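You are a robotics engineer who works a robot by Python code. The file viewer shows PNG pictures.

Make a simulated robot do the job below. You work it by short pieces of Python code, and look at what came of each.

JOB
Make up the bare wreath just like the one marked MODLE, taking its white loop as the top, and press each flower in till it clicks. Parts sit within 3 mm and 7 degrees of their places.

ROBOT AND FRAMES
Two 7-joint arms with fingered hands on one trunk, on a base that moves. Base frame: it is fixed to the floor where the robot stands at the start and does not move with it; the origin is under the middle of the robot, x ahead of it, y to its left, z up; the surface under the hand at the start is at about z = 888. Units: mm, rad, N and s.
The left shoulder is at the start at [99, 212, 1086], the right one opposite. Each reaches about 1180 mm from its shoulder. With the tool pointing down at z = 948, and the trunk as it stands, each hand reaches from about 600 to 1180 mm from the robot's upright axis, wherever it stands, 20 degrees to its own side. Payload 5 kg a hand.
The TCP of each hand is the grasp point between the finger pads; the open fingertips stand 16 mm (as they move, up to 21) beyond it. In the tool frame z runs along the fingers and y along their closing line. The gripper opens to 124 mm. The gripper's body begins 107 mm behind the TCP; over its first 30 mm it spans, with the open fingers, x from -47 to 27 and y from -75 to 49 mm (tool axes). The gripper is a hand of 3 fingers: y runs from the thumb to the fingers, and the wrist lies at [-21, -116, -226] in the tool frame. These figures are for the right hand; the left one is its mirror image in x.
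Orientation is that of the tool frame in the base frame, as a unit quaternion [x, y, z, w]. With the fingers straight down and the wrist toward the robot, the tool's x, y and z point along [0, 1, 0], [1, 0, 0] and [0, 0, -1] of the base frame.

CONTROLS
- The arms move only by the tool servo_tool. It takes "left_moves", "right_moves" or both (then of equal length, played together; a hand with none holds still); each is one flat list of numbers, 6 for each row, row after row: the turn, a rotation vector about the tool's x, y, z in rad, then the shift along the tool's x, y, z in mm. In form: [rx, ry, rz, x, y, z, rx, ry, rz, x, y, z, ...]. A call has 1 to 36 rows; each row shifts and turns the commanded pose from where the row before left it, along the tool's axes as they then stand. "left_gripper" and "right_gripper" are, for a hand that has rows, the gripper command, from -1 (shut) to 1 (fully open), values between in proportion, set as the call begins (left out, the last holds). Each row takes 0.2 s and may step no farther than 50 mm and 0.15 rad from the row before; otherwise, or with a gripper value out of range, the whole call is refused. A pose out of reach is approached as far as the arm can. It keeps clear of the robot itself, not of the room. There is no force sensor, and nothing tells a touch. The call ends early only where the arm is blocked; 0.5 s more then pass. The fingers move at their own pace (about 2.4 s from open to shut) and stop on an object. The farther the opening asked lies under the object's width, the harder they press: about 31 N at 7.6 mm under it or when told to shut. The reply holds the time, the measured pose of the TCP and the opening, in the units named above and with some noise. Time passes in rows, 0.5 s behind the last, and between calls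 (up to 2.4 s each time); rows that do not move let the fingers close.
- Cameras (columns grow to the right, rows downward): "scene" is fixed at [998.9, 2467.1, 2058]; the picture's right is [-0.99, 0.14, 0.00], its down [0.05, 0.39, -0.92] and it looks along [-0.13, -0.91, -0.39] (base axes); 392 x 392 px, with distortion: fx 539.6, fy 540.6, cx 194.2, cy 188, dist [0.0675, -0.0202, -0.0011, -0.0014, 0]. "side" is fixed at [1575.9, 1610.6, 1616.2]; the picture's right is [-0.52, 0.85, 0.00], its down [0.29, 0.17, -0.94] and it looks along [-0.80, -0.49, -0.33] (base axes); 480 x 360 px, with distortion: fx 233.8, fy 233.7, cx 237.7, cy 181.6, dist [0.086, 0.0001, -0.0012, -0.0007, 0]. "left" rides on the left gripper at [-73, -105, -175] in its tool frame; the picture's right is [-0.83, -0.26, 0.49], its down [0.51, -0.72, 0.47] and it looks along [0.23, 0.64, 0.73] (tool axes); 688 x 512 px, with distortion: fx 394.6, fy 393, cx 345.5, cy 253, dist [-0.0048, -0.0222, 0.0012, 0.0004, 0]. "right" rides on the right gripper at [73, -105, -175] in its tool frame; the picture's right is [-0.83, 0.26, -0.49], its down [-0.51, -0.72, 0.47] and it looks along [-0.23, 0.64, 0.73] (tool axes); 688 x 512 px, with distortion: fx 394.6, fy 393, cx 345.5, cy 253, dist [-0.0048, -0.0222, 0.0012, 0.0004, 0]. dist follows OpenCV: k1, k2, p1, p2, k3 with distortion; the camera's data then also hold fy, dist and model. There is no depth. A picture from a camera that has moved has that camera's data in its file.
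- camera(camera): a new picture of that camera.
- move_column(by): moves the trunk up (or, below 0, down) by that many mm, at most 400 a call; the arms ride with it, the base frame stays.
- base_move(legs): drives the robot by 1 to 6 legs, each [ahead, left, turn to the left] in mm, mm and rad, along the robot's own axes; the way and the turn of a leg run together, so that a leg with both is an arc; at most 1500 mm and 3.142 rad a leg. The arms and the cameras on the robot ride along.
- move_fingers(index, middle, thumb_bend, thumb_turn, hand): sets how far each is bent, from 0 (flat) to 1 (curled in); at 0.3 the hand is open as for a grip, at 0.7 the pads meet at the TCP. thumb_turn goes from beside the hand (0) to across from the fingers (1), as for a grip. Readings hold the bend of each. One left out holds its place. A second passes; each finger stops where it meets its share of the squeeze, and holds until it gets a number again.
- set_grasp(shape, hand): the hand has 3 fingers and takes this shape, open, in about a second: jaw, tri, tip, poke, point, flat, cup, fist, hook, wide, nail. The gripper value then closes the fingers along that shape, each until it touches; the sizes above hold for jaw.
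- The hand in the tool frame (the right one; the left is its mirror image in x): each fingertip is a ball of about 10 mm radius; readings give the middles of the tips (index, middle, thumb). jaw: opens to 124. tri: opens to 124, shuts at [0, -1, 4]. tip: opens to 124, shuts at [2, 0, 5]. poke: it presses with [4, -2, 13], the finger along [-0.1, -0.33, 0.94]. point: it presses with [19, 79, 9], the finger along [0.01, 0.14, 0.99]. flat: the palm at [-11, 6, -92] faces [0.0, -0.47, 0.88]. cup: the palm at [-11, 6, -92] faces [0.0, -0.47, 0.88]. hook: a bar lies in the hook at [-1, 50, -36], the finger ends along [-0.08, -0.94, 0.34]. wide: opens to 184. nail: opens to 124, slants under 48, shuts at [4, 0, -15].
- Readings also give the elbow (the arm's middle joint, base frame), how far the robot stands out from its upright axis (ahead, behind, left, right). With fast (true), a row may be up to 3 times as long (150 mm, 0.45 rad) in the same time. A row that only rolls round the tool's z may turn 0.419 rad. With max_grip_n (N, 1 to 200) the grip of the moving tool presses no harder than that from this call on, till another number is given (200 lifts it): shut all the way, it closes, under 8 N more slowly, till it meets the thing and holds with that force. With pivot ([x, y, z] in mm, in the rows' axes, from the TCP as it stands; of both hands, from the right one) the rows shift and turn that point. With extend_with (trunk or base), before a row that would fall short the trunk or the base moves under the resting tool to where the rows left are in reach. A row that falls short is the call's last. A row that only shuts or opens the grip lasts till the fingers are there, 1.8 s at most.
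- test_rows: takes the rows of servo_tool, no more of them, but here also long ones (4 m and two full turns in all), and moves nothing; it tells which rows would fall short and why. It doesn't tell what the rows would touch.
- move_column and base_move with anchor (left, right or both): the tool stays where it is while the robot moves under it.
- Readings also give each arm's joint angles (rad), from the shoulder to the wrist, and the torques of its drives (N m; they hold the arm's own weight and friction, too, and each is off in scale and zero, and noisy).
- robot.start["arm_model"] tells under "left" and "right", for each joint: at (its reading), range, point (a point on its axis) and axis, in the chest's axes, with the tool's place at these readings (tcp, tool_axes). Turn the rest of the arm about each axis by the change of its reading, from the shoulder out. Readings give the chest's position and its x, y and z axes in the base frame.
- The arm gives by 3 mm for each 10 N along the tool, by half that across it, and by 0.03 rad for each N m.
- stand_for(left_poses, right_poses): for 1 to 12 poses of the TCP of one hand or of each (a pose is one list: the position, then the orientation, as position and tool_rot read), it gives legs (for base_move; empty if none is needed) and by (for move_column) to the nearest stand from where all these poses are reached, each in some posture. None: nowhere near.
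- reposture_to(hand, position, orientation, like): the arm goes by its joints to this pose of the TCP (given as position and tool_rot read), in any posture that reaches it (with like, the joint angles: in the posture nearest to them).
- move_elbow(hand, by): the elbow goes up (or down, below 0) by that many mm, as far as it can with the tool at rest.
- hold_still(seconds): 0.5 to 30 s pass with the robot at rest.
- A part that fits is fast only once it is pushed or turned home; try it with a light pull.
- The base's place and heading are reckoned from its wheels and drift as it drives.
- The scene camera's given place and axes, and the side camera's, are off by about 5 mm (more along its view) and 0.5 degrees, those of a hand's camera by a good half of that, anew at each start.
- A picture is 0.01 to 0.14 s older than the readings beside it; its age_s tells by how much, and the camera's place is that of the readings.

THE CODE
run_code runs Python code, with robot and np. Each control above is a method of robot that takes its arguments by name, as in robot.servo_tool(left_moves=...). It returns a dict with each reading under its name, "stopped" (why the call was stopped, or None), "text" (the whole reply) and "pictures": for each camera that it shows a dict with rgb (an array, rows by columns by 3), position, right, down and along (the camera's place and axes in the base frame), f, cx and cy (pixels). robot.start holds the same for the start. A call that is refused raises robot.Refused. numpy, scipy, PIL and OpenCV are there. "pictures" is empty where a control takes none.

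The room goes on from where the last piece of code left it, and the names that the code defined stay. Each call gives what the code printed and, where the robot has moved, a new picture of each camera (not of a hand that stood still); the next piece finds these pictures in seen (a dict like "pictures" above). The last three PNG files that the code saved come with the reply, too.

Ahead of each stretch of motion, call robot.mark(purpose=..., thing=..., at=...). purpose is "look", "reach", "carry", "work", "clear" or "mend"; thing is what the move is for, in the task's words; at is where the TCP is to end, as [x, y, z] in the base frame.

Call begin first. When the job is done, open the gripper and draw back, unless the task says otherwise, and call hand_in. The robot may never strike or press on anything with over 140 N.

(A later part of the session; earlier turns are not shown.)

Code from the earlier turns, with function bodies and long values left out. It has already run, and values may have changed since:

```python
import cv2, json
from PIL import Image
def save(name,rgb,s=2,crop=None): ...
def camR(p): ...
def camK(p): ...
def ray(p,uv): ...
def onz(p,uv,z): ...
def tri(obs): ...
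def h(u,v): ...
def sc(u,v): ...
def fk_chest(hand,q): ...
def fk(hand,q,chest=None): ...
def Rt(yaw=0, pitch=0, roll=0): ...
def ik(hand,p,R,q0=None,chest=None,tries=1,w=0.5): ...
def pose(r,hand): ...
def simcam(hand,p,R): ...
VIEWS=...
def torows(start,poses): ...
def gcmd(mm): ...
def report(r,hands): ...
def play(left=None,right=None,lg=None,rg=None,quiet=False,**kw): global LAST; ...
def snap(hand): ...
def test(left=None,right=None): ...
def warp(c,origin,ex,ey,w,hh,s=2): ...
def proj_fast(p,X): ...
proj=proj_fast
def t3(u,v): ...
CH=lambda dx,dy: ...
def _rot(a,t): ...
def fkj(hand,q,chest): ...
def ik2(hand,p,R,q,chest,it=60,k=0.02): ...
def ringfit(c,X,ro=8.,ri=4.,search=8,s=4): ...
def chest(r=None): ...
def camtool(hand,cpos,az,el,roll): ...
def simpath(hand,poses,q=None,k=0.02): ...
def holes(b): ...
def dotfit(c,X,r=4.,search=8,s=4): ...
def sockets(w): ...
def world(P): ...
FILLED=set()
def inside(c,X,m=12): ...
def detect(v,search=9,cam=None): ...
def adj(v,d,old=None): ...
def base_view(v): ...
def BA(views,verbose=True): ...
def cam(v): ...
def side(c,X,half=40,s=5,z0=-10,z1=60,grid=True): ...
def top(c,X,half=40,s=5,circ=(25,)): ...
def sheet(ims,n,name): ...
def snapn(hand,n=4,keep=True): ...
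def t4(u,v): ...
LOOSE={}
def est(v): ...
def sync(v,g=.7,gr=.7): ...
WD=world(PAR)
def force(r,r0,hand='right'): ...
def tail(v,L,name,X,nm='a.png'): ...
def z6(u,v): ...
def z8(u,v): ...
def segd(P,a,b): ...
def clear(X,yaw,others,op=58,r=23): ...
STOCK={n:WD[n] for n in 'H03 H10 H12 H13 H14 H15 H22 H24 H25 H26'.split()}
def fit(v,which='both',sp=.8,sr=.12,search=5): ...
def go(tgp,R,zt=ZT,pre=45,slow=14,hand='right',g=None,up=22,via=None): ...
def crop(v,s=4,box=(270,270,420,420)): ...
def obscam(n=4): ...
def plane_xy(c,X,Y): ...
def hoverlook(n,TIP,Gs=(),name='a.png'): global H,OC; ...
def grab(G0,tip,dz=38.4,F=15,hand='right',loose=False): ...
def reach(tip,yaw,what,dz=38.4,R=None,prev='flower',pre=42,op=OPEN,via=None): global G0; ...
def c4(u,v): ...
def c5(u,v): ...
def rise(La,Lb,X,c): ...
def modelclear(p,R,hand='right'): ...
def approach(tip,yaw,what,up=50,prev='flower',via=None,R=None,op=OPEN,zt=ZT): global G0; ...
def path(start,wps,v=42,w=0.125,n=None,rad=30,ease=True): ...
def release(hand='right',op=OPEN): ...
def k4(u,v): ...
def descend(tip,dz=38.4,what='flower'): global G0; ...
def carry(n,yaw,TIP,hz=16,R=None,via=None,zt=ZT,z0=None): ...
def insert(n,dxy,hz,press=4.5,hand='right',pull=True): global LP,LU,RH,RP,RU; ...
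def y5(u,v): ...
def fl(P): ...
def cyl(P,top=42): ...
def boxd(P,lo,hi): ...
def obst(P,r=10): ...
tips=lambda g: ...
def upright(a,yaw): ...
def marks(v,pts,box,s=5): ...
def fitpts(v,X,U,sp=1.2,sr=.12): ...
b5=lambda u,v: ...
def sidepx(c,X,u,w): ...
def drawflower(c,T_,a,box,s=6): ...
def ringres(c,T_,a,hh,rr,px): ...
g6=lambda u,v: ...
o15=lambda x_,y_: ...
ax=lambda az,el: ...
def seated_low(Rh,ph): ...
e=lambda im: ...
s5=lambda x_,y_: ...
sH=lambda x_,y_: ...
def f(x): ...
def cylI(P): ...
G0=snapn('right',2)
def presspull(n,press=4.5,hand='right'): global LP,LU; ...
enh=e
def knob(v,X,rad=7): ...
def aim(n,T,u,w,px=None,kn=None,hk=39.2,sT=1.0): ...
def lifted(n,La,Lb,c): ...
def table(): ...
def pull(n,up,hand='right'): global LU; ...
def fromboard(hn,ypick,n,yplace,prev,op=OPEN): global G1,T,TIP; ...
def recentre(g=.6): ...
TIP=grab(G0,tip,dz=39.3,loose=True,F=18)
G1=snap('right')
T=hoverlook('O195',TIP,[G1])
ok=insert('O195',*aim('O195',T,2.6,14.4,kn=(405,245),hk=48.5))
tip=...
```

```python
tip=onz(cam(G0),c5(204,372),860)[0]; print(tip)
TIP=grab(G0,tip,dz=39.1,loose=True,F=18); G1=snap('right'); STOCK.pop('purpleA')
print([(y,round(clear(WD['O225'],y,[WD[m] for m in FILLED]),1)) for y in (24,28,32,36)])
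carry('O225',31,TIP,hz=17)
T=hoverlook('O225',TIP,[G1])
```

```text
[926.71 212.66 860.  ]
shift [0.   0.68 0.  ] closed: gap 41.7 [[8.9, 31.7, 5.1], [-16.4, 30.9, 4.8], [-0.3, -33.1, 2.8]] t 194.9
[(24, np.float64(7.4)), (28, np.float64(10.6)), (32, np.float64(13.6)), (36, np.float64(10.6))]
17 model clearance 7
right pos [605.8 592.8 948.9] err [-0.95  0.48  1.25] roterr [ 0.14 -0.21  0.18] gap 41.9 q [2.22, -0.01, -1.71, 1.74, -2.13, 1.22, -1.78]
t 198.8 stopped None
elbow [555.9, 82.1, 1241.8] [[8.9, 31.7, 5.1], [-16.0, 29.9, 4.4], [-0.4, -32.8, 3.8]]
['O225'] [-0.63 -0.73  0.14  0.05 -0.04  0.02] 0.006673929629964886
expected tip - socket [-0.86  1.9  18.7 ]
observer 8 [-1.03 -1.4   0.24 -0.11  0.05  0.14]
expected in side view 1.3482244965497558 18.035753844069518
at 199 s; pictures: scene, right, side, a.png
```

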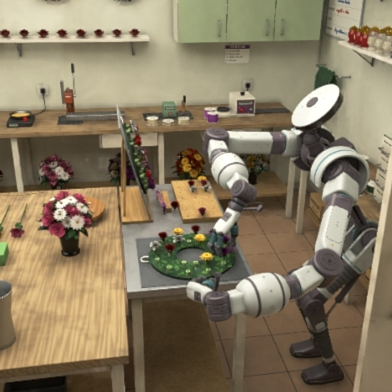

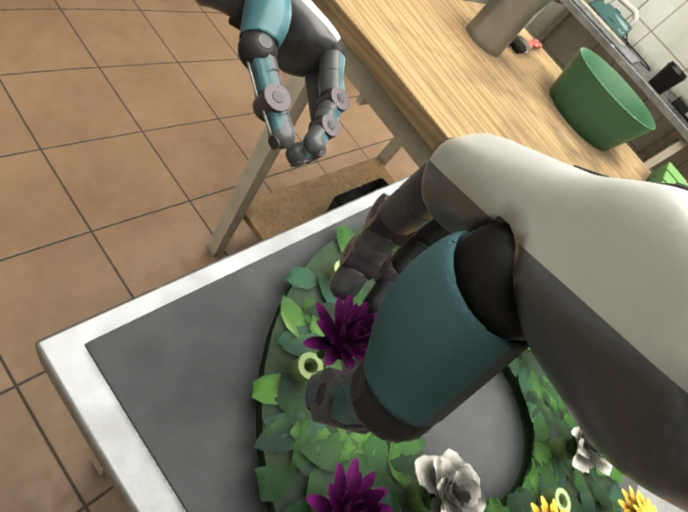

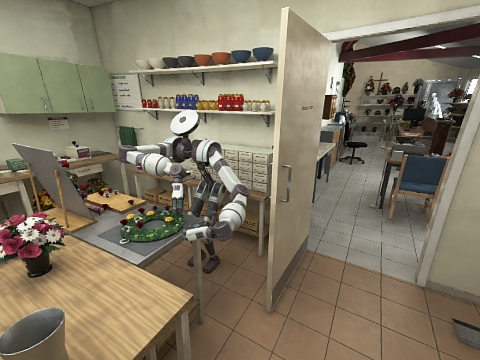

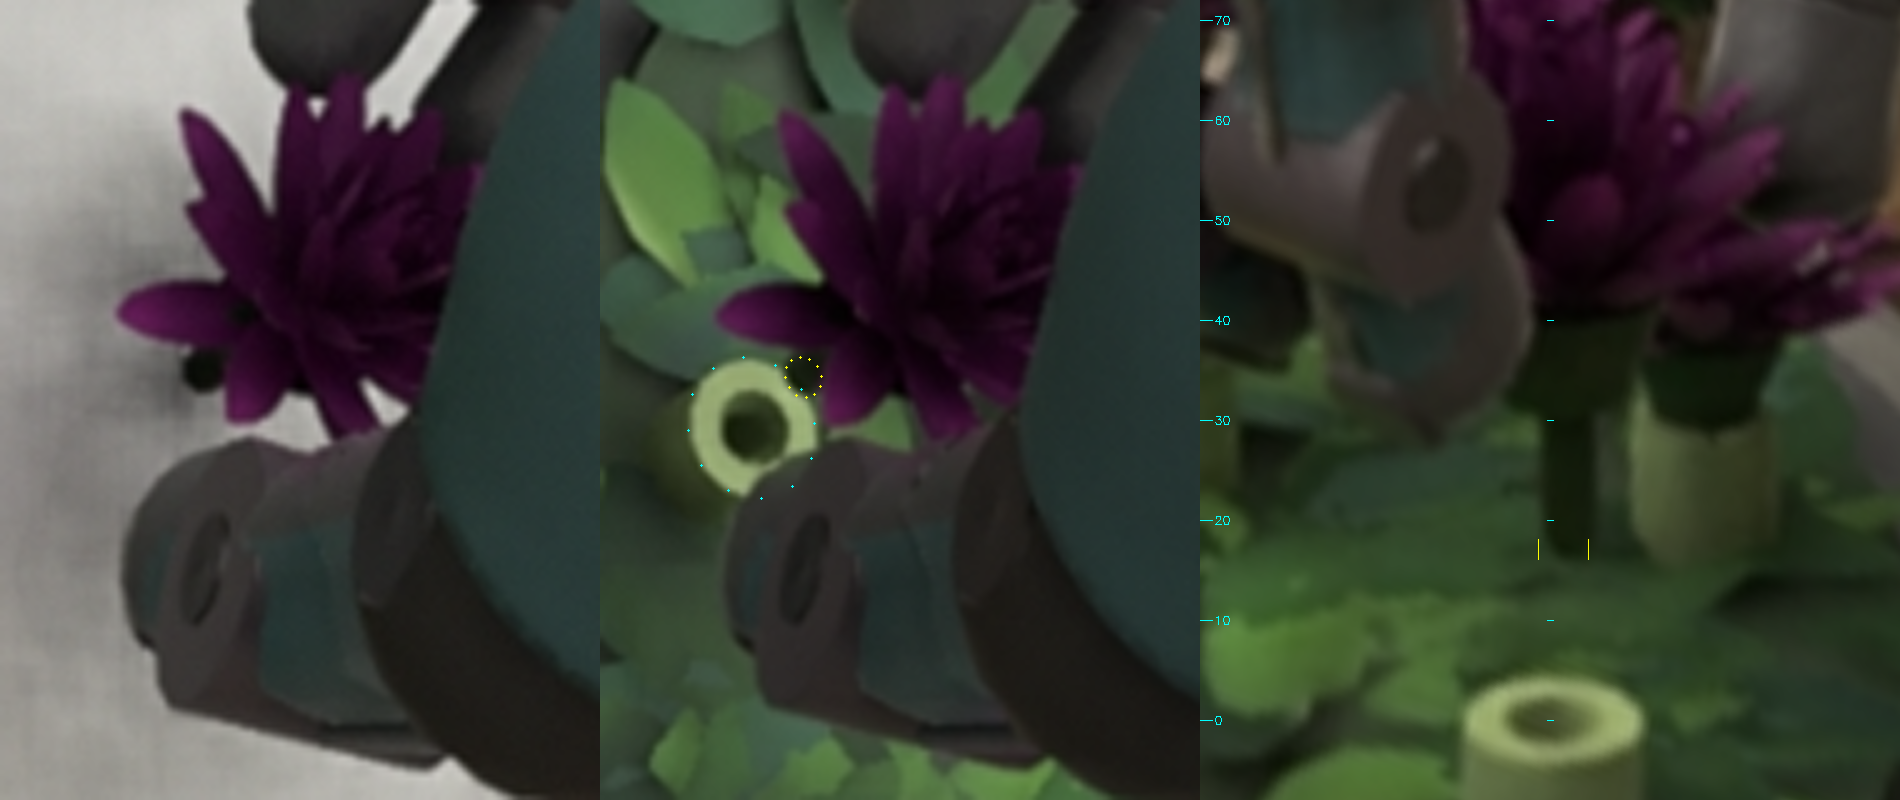

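```python
ok=insert('O225',*aim('O225',T,1.5,17.0,px=(204,376)))
if ok:
    recentre(.3); fromboard('H15',-43,'O255',-20,'purple flower')
```

```text
tip - socket [-0.77  2.07 18.1 ]
press: moved [  0.83   0.57 -33.4 ] seat at -33.09942858159286 give 4.2 F [-2.31  2.29 -8.24] None
pull: rose 1.5 lag 1.7 F [-0.73  0.77  1.47]
rise: flower [1.71 1.4  2.28 1.29] socket 1.63 wreath [1.34 1.59 2.04 3.13 1.36] background [ nan 0.5  0.73 0.42]
ok True
wreath shifted by [ 0.02 -0.37  0.  ] centre [722.75 478.55 891.7 ]
clear 14.374680585906752 25.421514372369785
right pos [ 631.8 -215.5  913.8] err [-0.76  0.29 -0.98] roterr [0.11 0.05 0.13] gap 57.0 q [2.21, 1.41, -1.82, 2.17, -2.28, 1.44, -1.54]
t 208.9 stopped None
elbow [193.1, -430.9, 1196.2] [[8.9, 37.4, 5.4], [-15.6, 39.4, 5.1], [0.6, -39.0, 4.0]]
['H04', 'H05'] [ 0.74 -0.14 -1.03  0.05  0.08 -0.03] 0.06250233977031756
tip in tool [-2.08  1.25 42.64]
shift [0.52 1.44 1.14] closed: gap 42.4 [[8.7, 29.3, 4.7], [-15.6, 31.7, 4.5], [-0.8, -32.1, 3.9]] t 210.2
25 model clearance 130
right pos [679.7 636.5 950.2] err [-0.23  1.75  1.  ] roterr [ 0.32 -0.06 -0.36] gap 41.0 q [2.17, -0.3, -1.67, 1.26, -2.09, 1.69, -1.23]
t 215.7 stopped None
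elbow [525.1, 214.7, 1215.0] [[8.7, 29.3, 4.7], [-16.3, 31.9, 5.3], [-0.8, -32.1, 3.9]]
['O255', 'O285', 'O315'] [ 0.52 -0.52  0.49 -0.09  0.03  0.01] 0.11733086875249182
expected tip - socket [ 1.18  0.63 16.99]
observer 6 [-0.1  -0.81 -0.17 -0.07  0.01  0.06]
expected in side view -1.130073174782018 16.630559846367532
at 216 s; pictures: scene, right, side, b.png, a.png
```

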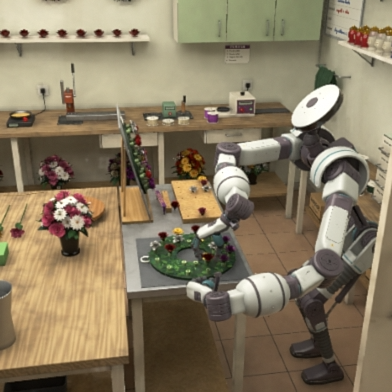

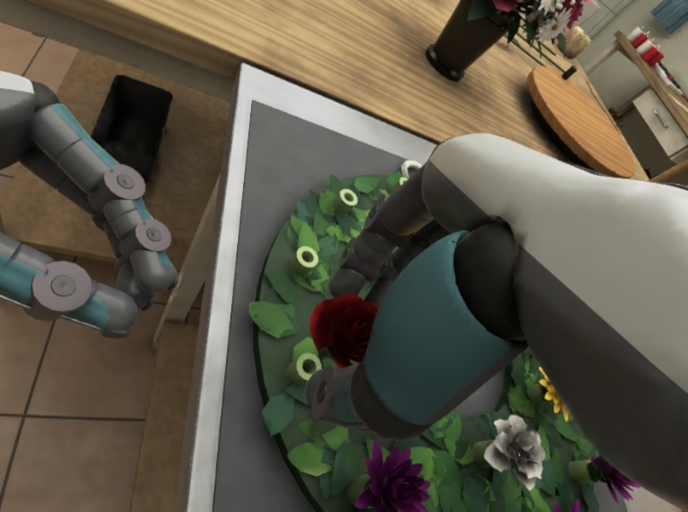

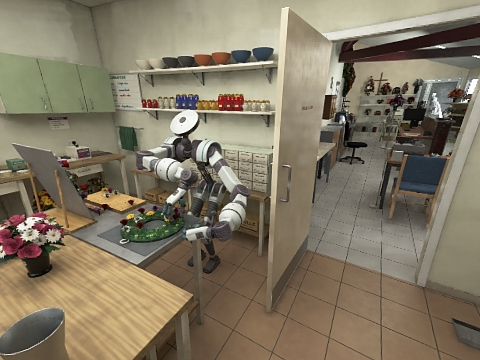

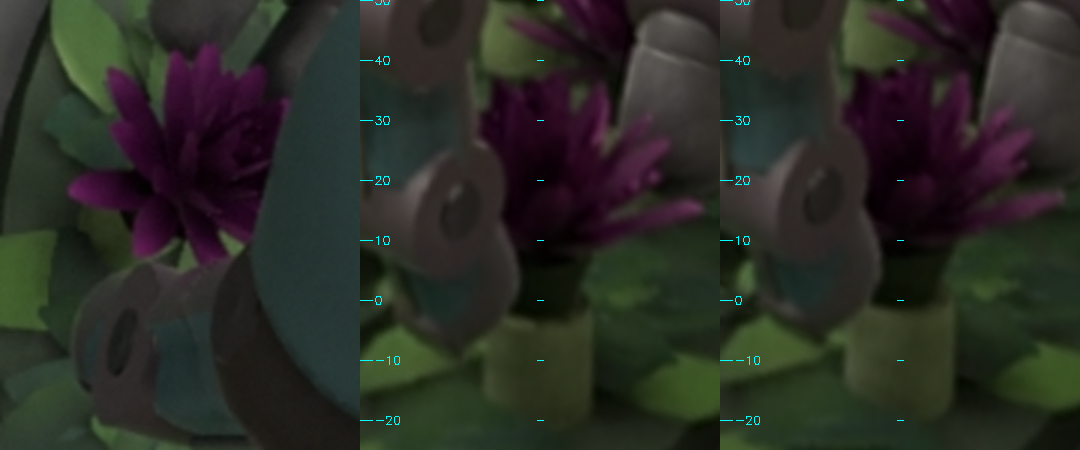

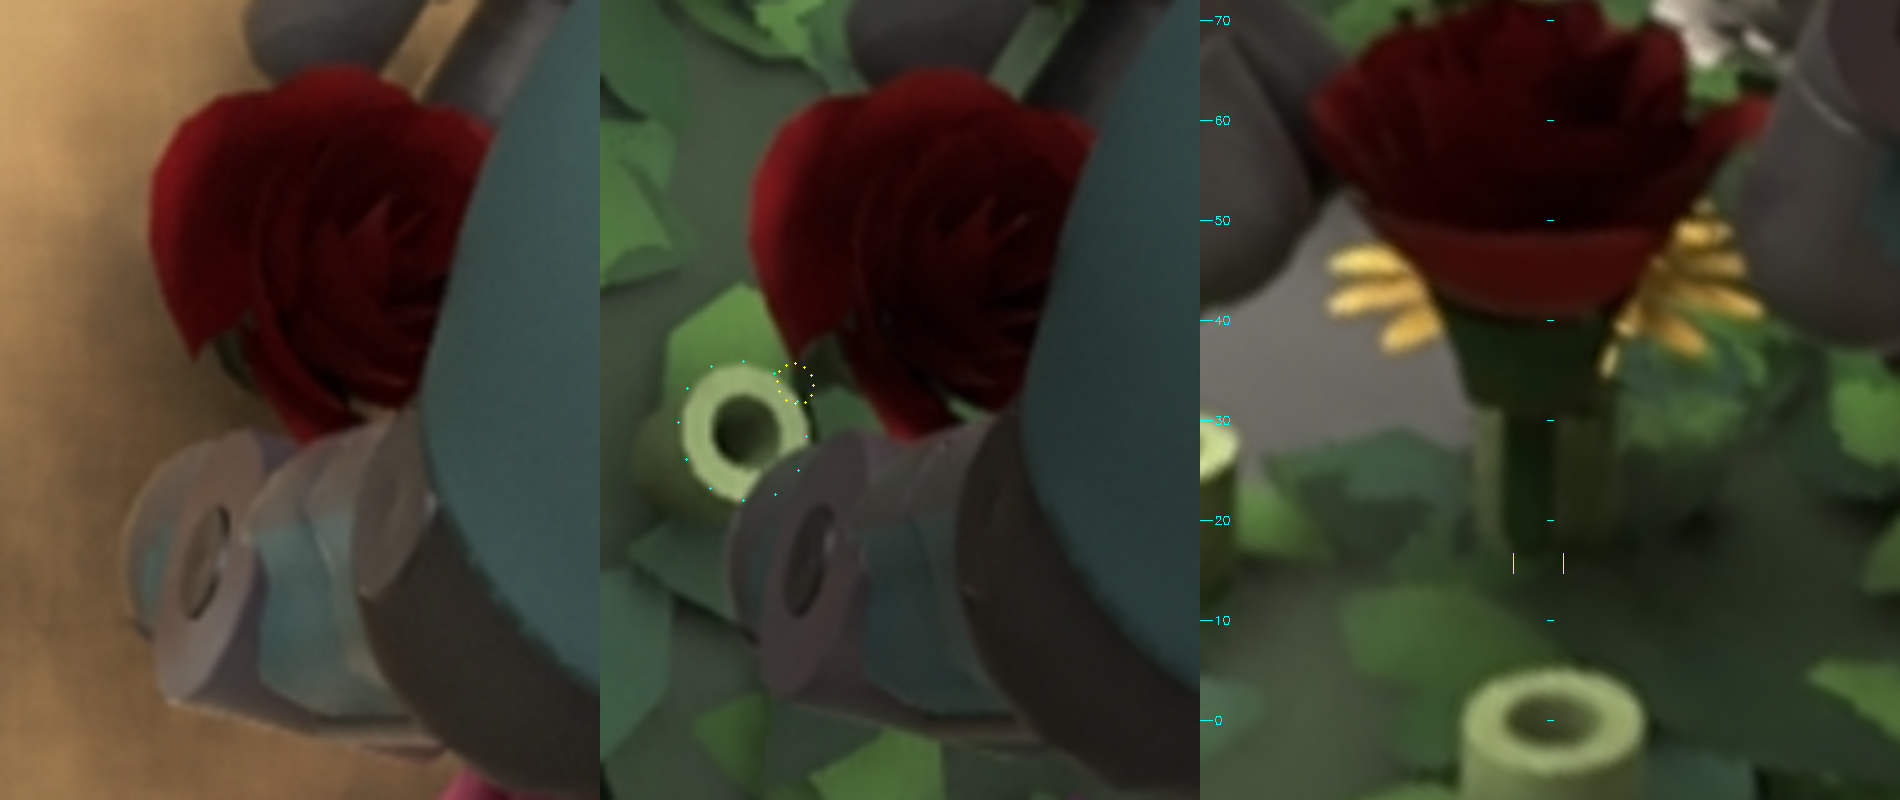

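```python
ok=insert('O255',*aim('O255',T,-2.2,16.5,px=(202,379)))
print([(y,round(clear(WD['H14'],y,[STOCK[m] for m in STOCK if m!='H14']))) for y in range(-70,-20,10)])
if ok:
    recentre(.3); fromboard('H14',-48,'O345',-24,'red rose')
```

```text
tip - socket [ 2.05 -0.25 16.6 ]
press: moved [  2.45  -0.45 -34.7 ] seat at -31.596294562698404 give 1.4 F [-2.47  0.41 -2.8 ] None
ok False
[(-70, 37), (-60, 30), (-50, 22), (-40, 14), (-30, 5)]
at 218 s; pictures: scene, right, side, b.png
```

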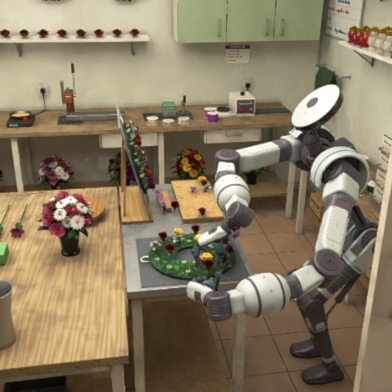

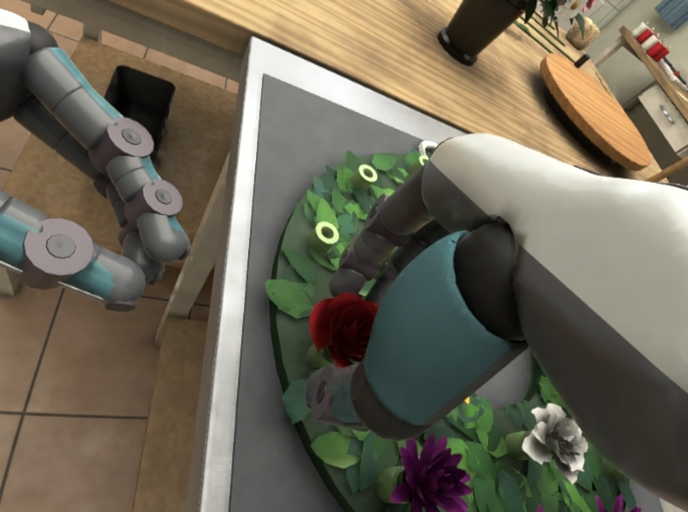

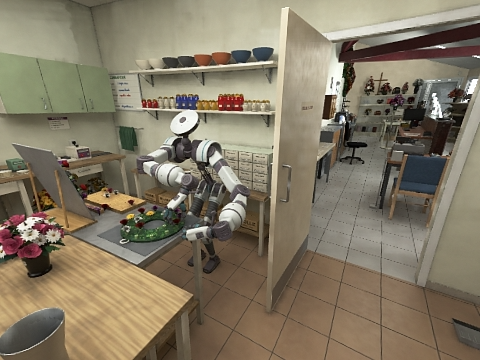

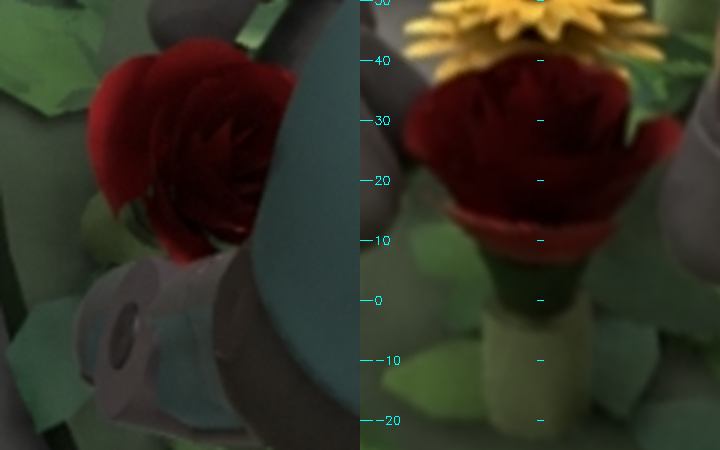

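```python
o=pull('O255',6); print(o)
```

```text
pull [-1.1 -0.5  2.2] [ 0.33 -1.    6.17] [[8.7, 29.3, 4.7], [-16.3, 30.6, 2.6], [-0.8, -32.1, 3.9]]
rise: flower [0.71 0.44 0.73 0.68] socket nan wreath [0.99 1.2  0.94 1.22 1.14] background [ nan 1.05 0.69 0.41]
(np.float32(0.69261944), np.float32(1.1379136), np.float64(0.6900015473365784))
at 218 s; pictures: scene, side, b.png
```

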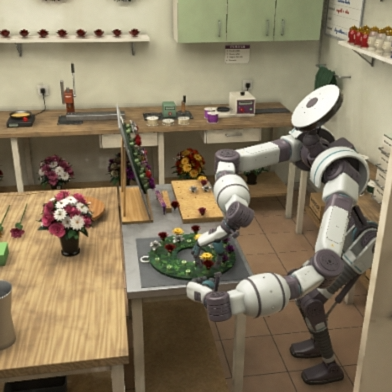

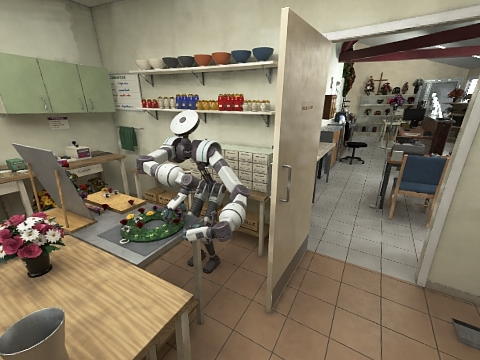

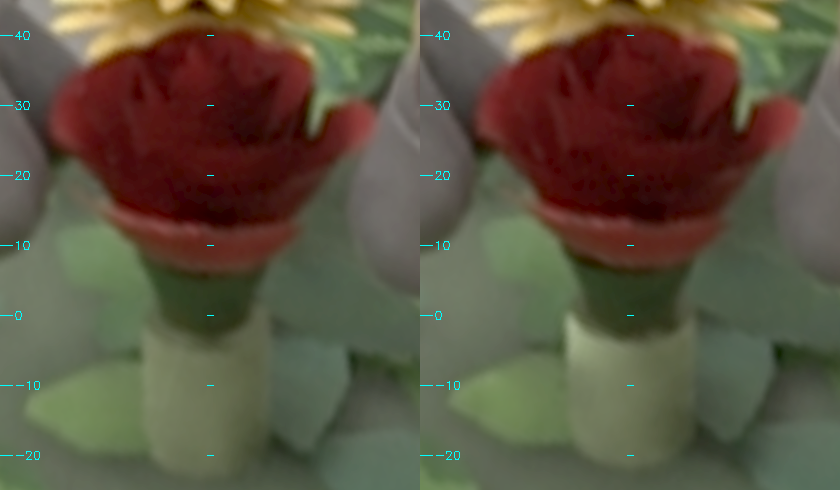

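```python
FILLED.add('O255'); recentre(.3); fromboard('H14',-46,'O345',-24,'red rose')
```

```text
wreath shifted by [-0.11  0.2  -0.  ] centre [722.65 478.75 891.7 ]
clear 19.182800097510636 28.425724169698647
right pos [ 631.8 -145.3  912.8] err [0.33 0.61 0.52] roterr [-0.09  0.21 -0.21] gap 57.6 q [2.29, 1.27, -1.91, 2.22, -2.26, 1.55, -1.33]
t 225.4 stopped None
elbow [256.2, -412.6, 1209.9] [[9.1, 40.0, 4.9], [-15.3, 39.9, 5.2], [-0.4, -40.3, 3.5]]
['H04'] [ 0.1   0.54  0.03 -0.05  0.01 -0.01] 0.008278124779369673
tip in tool [-2.43  0.98 39.09]
shift [0.   1.14 0.  ] closed: gap 43.2 [[7.9, 30.4, 5.3], [-15.8, 31.2, 5.2], [0.3, -32.8, 3.2]] t 226.7
22 model clearance 58
right pos [878.3 526.8 950.1] err [0.64 1.98 3.31] roterr [ 0.25 -0.38  0.33] gap 41.4 q [2.14, -0.2, -1.66, 0.93, -2.14, 1.5, -1.55]
t 231.6 stopped None
elbow [542.7, 167.6, 1197.8] [[8.7, 30.1, 5.2], [-16.2, 30.3, 5.8], [0.3, -32.8, 3.2]]
['O315'] [ 0.54 -0.48  0.45  0.04  0.04 -0.  ] 0.004067093940480737
expected tip - socket [ 2.02 -0.2  19.05]
observer 6 [-0.04 -0.89  0.21 -0.07  0.06  0.06]
expected in side view -1.7555225459095858 19.37893045994872
at 232 s; pictures: scene, right, side, a.png
```

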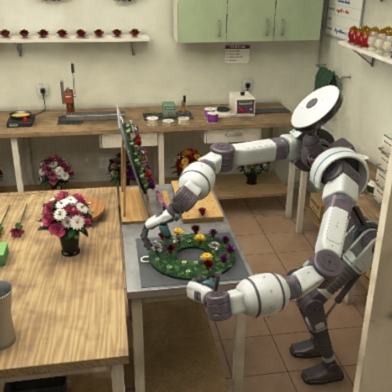

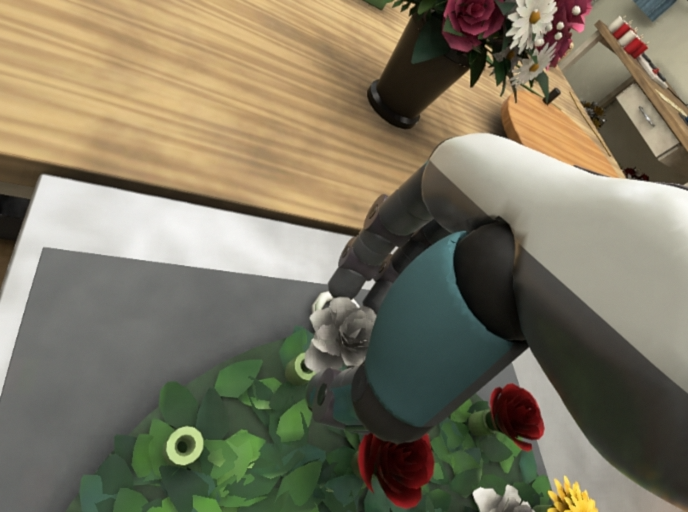

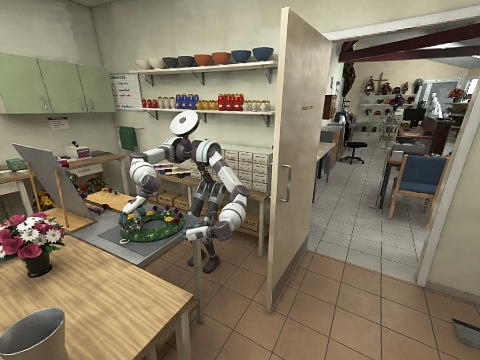

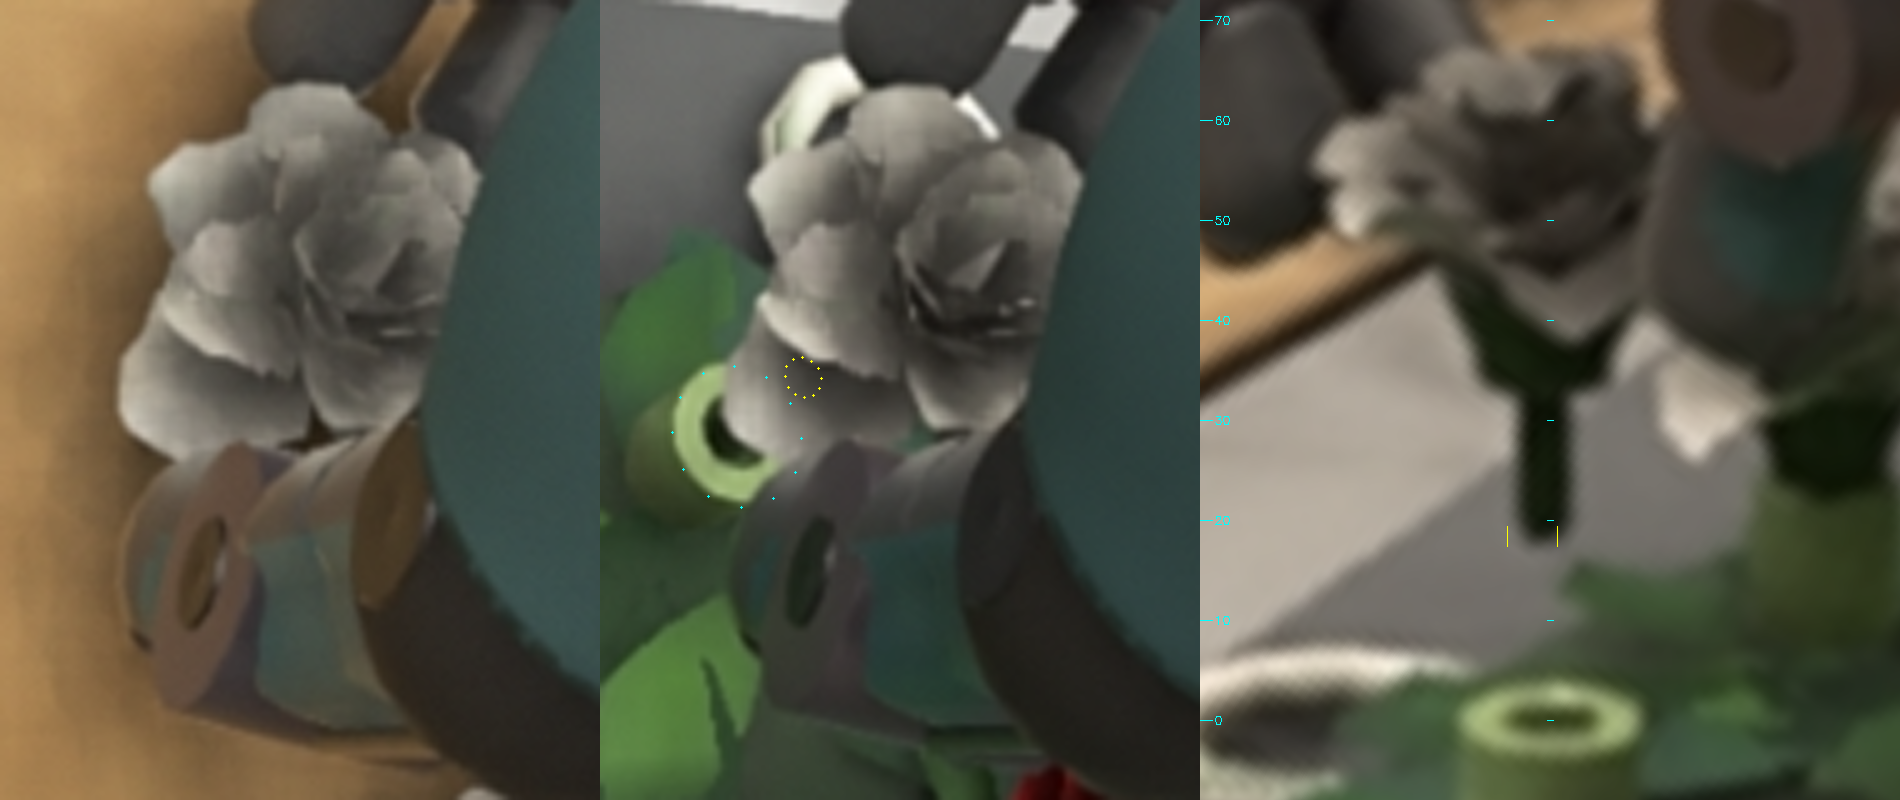

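```python
ok=insert('O345',*aim('O345',T,-0.6,17.9,px=(202,381)))
print([(y,round(clear(WD['H24'],y,[STOCK[m] for m in STOCK if m!='H24']))) for y in range(-40,30,10)])
print([(y,round(clear(WD['I300'],y,[WD[m] for m in FILLED]))) for y in range(-40,50,10)])
if ok:
    recentre(.2); fromboard('H24',-5,'I300',-15,'white flower')
```

```text
tip - socket [ 1.34 -0.68 17.89]
press: moved [  0.94  -1.68 -34.9 ] seat at -32.88927741814052 give 2.5 F [-0.06  2.06 -9.39] None
pull: rose 1.3 lag 2.7 F [-3.18 -0.66  4.36]
rise: flower [0.79 0.79 0.7  0.81] socket 0.57 wreath [0.59 1.41 0.67 0.59 0.62] background [0.34 0.74 0.82 0.35]
ok True
[(-40, 6), (-30, 13), (-20, 20), (-10, 27), (0, 34), (10, 41), (20, 37)]
[(-40, 13), (-30, 15), (-20, 19), (-10, 14), (0, 11), (10, 12), (20, 15), (30, 21), (40, 29)]
wreath shifted by [-0.14  0.14 -0.  ] centre [722.5  478.89 891.7 ]
clear 30.73528421670194 16.82579933164711
right pos [ 561.1 -146.8  911.2] err [ 1.23 -0.62 -1.08] roterr [ 0.06 -0.41 -0.11] gap 57.6 q [2.0, 1.59, -1.61, 2.37, -2.23, 1.08, -2.1]
t 241.2 stopped None
elbow [108.5, -443.8, 1184.3] [[8.0, 38.4, 4.8], [-16.1, 39.1, 4.6], [-0.4, -39.8, 3.3]]
['H01', 'H02', 'H04', 'H23'] [ 0.54 -0.11  0.4  -0.04 -0.03 -0.03] 0.05118902027011428
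tip in tool [-1.14 -1.55 38.32]
shift [ 1.47 -1.29 -0.68] closed: gap 41.8 [[8.3, 28.6, 5.3], [-16.4, 29.9, 4.0], [0.5, -33.0, 4.5]] t 242.5
23 model clearance 145
right pos [767.2 567.7 949.2] err [-2.34  3.3   2.5 ] roterr [ 0.16 -0.02  0.3 ] gap 41.8 q [2.14, -0.15, -1.65, 1.27, -2.15, 1.58, -1.44]
t 247.6 stopped None
elbow [548.3, 143.8, 1203.3] [[8.3, 28.6, 5.3], [-16.4, 29.9, 4.0], [-0.5, -32.9, 2.8]]
['O285', 'O315', 'I90', 'I270'] [-0.31 -0.4   0.8  -0.14  0.13  0.26] 0.03906012711861387
expected tip - socket [-1.25  2.02 18.31]
observer 5 [-0.27  0.27 -0.12  0.02 -0.03 -0.01]
expected in side view 0.8459580159784128 17.43756719683961
at 248 s; pictures: scene, right, side, b.png, a.png
```

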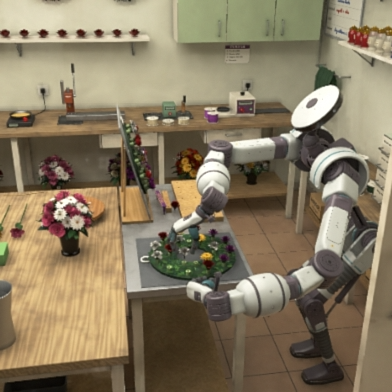

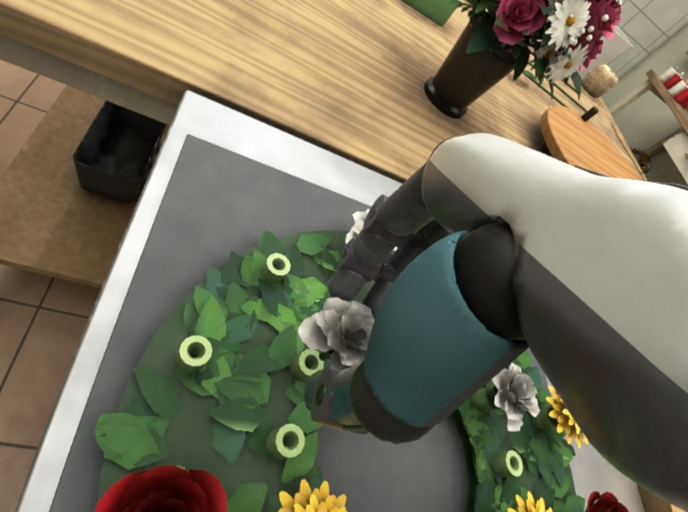

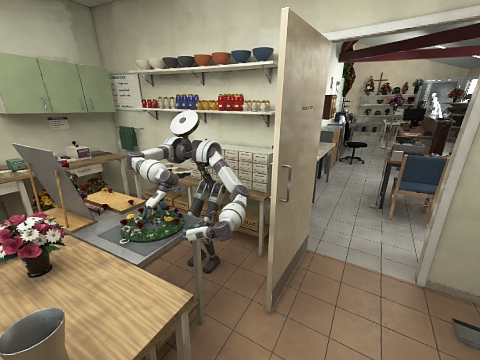

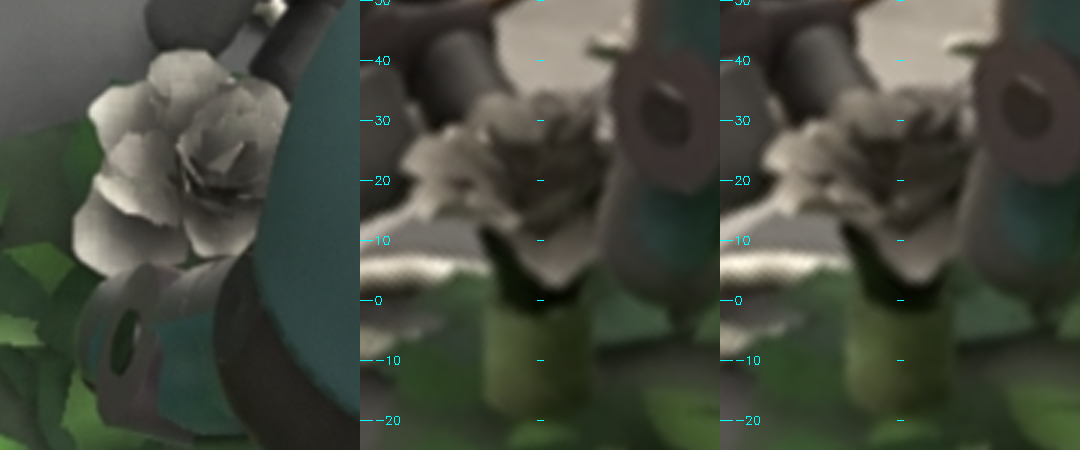

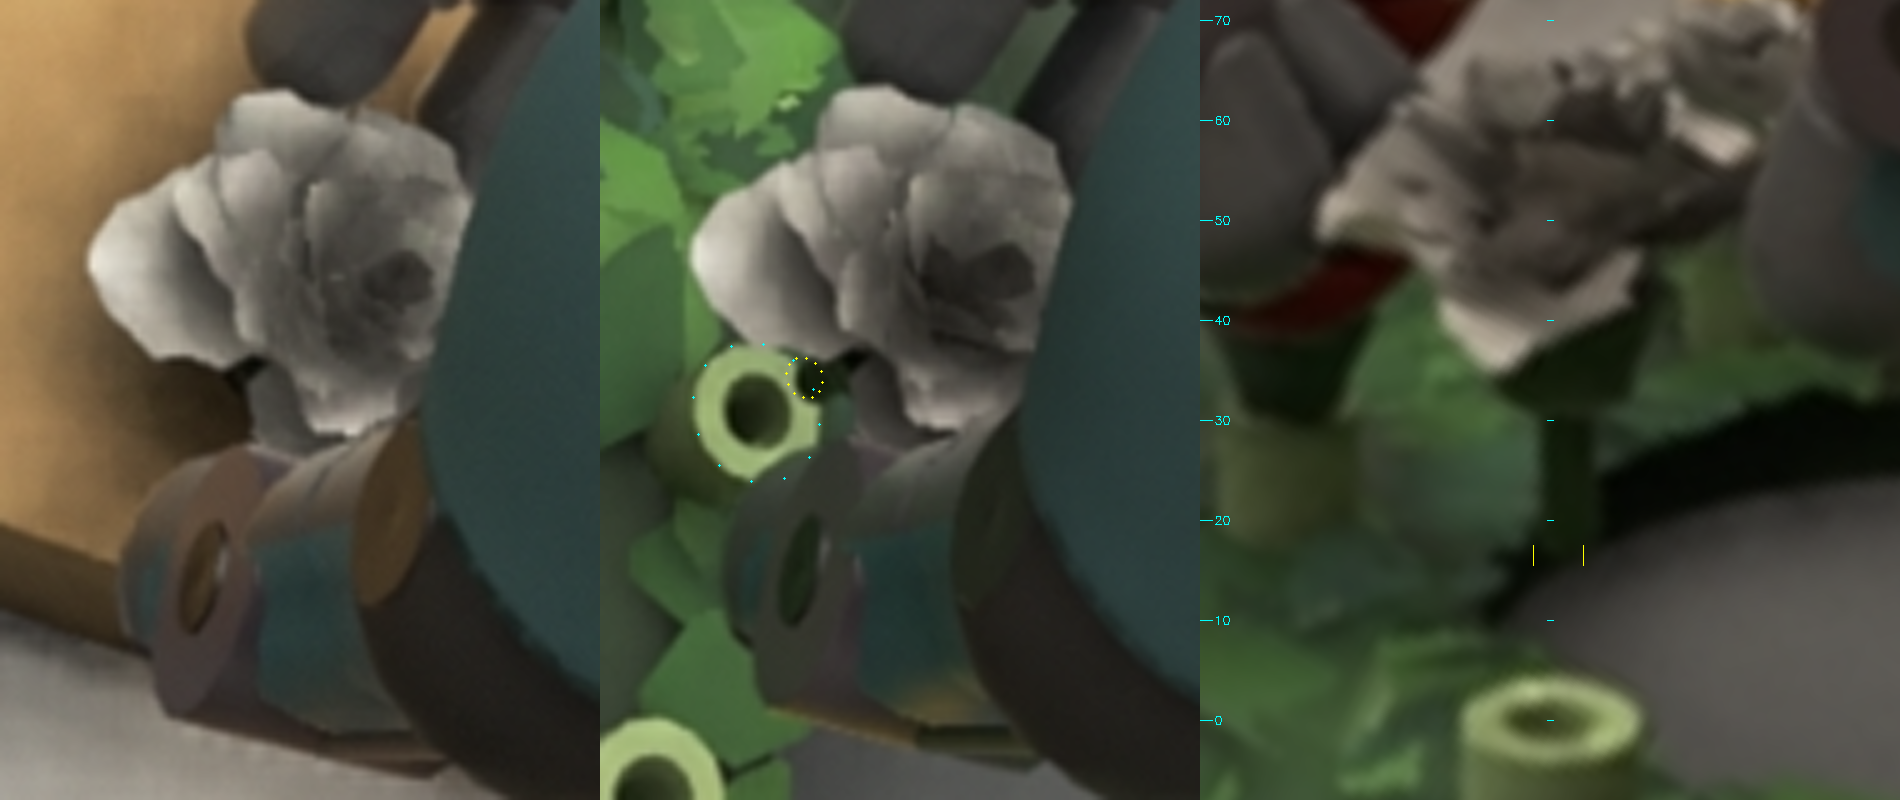

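```python
ok=insert('I300',*aim('I300',T,1.5,16.9,px=(214,381)))
vs=[v for v in VIEWS if v['hand']=='right' and not v.get('old')]
cand=[]
for v in vs:
    c=cam(v); X=np.array([746,4,880.]); u=proj(c,X)[0]; d=np.linalg.norm(X-c['position'])
    if 20<u[0]<330 and 20<u[1]<490 and d<420 and (X-c['position'])@c['along']>0: cand.append(v); print(v['id'],u.round(),round(d),c['position'].round())
sheet([top(dict(cam(v),rgb=v['rgb']),np.array([746,4,z]),half=40,s=4) for z in (860,900) for v in cand[:6]],min(6,len(cand)),'a.png')
```

```text
tip - socket [-1.53  0.81 17.72]
press: moved [  1.87  -1.99 -33.4 ] seat at -32.71897447001243 give 3.8 F [-2.84  3.14 -3.64] None
pull: rose 0.4 lag 2.9 F [-4.16 -1.65  7.34]
rise: flower [-0.02  0.04 -0.02 -0.  ] socket -0.05 wreath [ 0.12  0.13 -0.08  0.11  0.14] background [-0.08 -0.28  0.85 -0.11]
ok True
17 [276. 189.] 288 [ 577.  111. 1087.]
18 [278. 188.] 287 [ 578.  112. 1086.]
53 [169. 299.] 228 [ 665.   49. 1088.]
54 [169. 299.] 227 [ 665.   49. 1088.]
61 [230. 162.] 289 [ 545.   21. 1087.]
62 [233. 164.] 289 [ 545.   23. 1087.]
81 [207.  63.] 359 [ 461.  -66. 1086.]
82 [210.  66.] 360 [ 460.  -64. 1088.]
at 250 s; pictures: scene, right, side, b.png, a.png
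```

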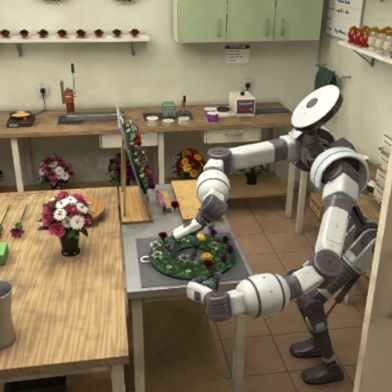

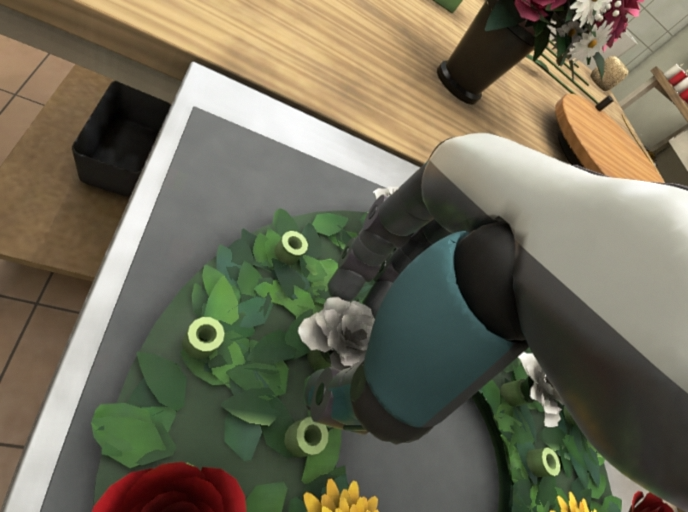

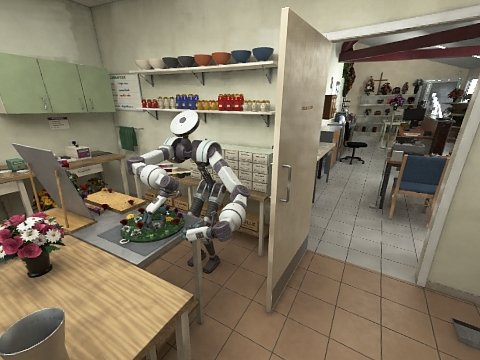

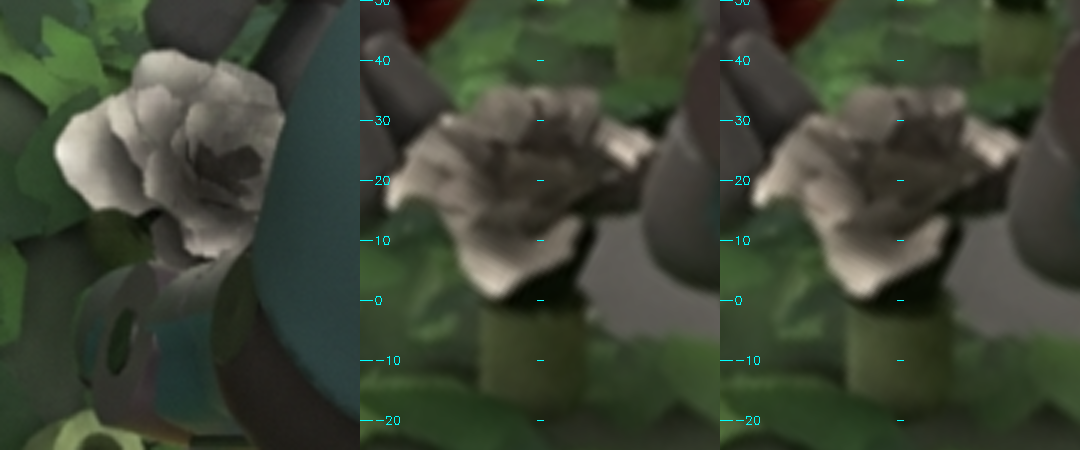

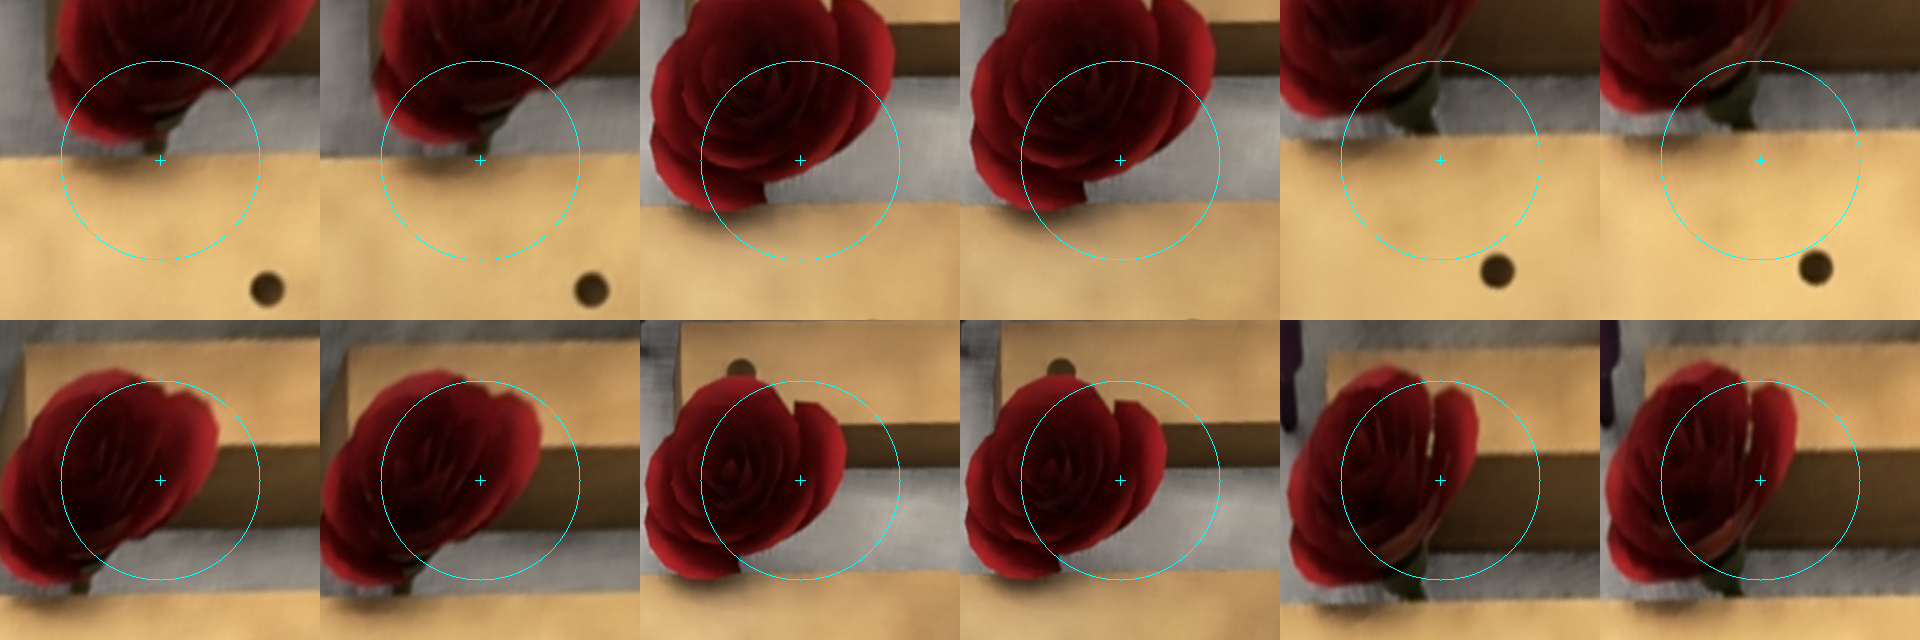

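```python
recentre(.2)
VV={i:VIEWS[i] for i in (17,53,61,1,7)}
ims=[]; BX={}
for i,v in VV.items():
    u=proj(cam(v),np.array([747,15,888.]))[0].round().astype(int); hw=50 if i in(17,53,61) else 34; BX[i]=(u[0]-hw,u[1]-hw,u[0]+hw,u[1]+hw,500/(2*hw))
    ims.append(enh(cv2.resize(v['rgb'][BX[i][1]:BX[i][3],BX[i][0]:BX[i][2]],(500,500),interpolation=cv2.INTER_CUBIC)))
hv=[v for v in VIEWS if v['hand']=='right' and np.linalg.norm(v['tcp'][0][:2]-[612,367])<6]; print([v['id'] for v in hv])
v=hv[0]; VV[v['id']]=v; i=v['id']; u=proj(cam(v),np.array([747,15,888.]))[0].round().astype(int); hw=28; BX[i]=(u[0]-hw,u[1]-hw,u[0]+hw,u[1]+hw,500/(2*hw))
ims.append(enh(cv2.resize(v['rgb'][BX[i][1]:BX[i][3],BX[i][0]:BX[i][2]],(500,500),interpolation=cv2.INTER_CUBIC)))
sheet(ims,3,'a.png')
```

```text
wreath shifted by [-0.06  0.06  0.  ] centre [722.45 478.95 891.7 ]
[28, 29]
at 250 s; pictures: a.png
```

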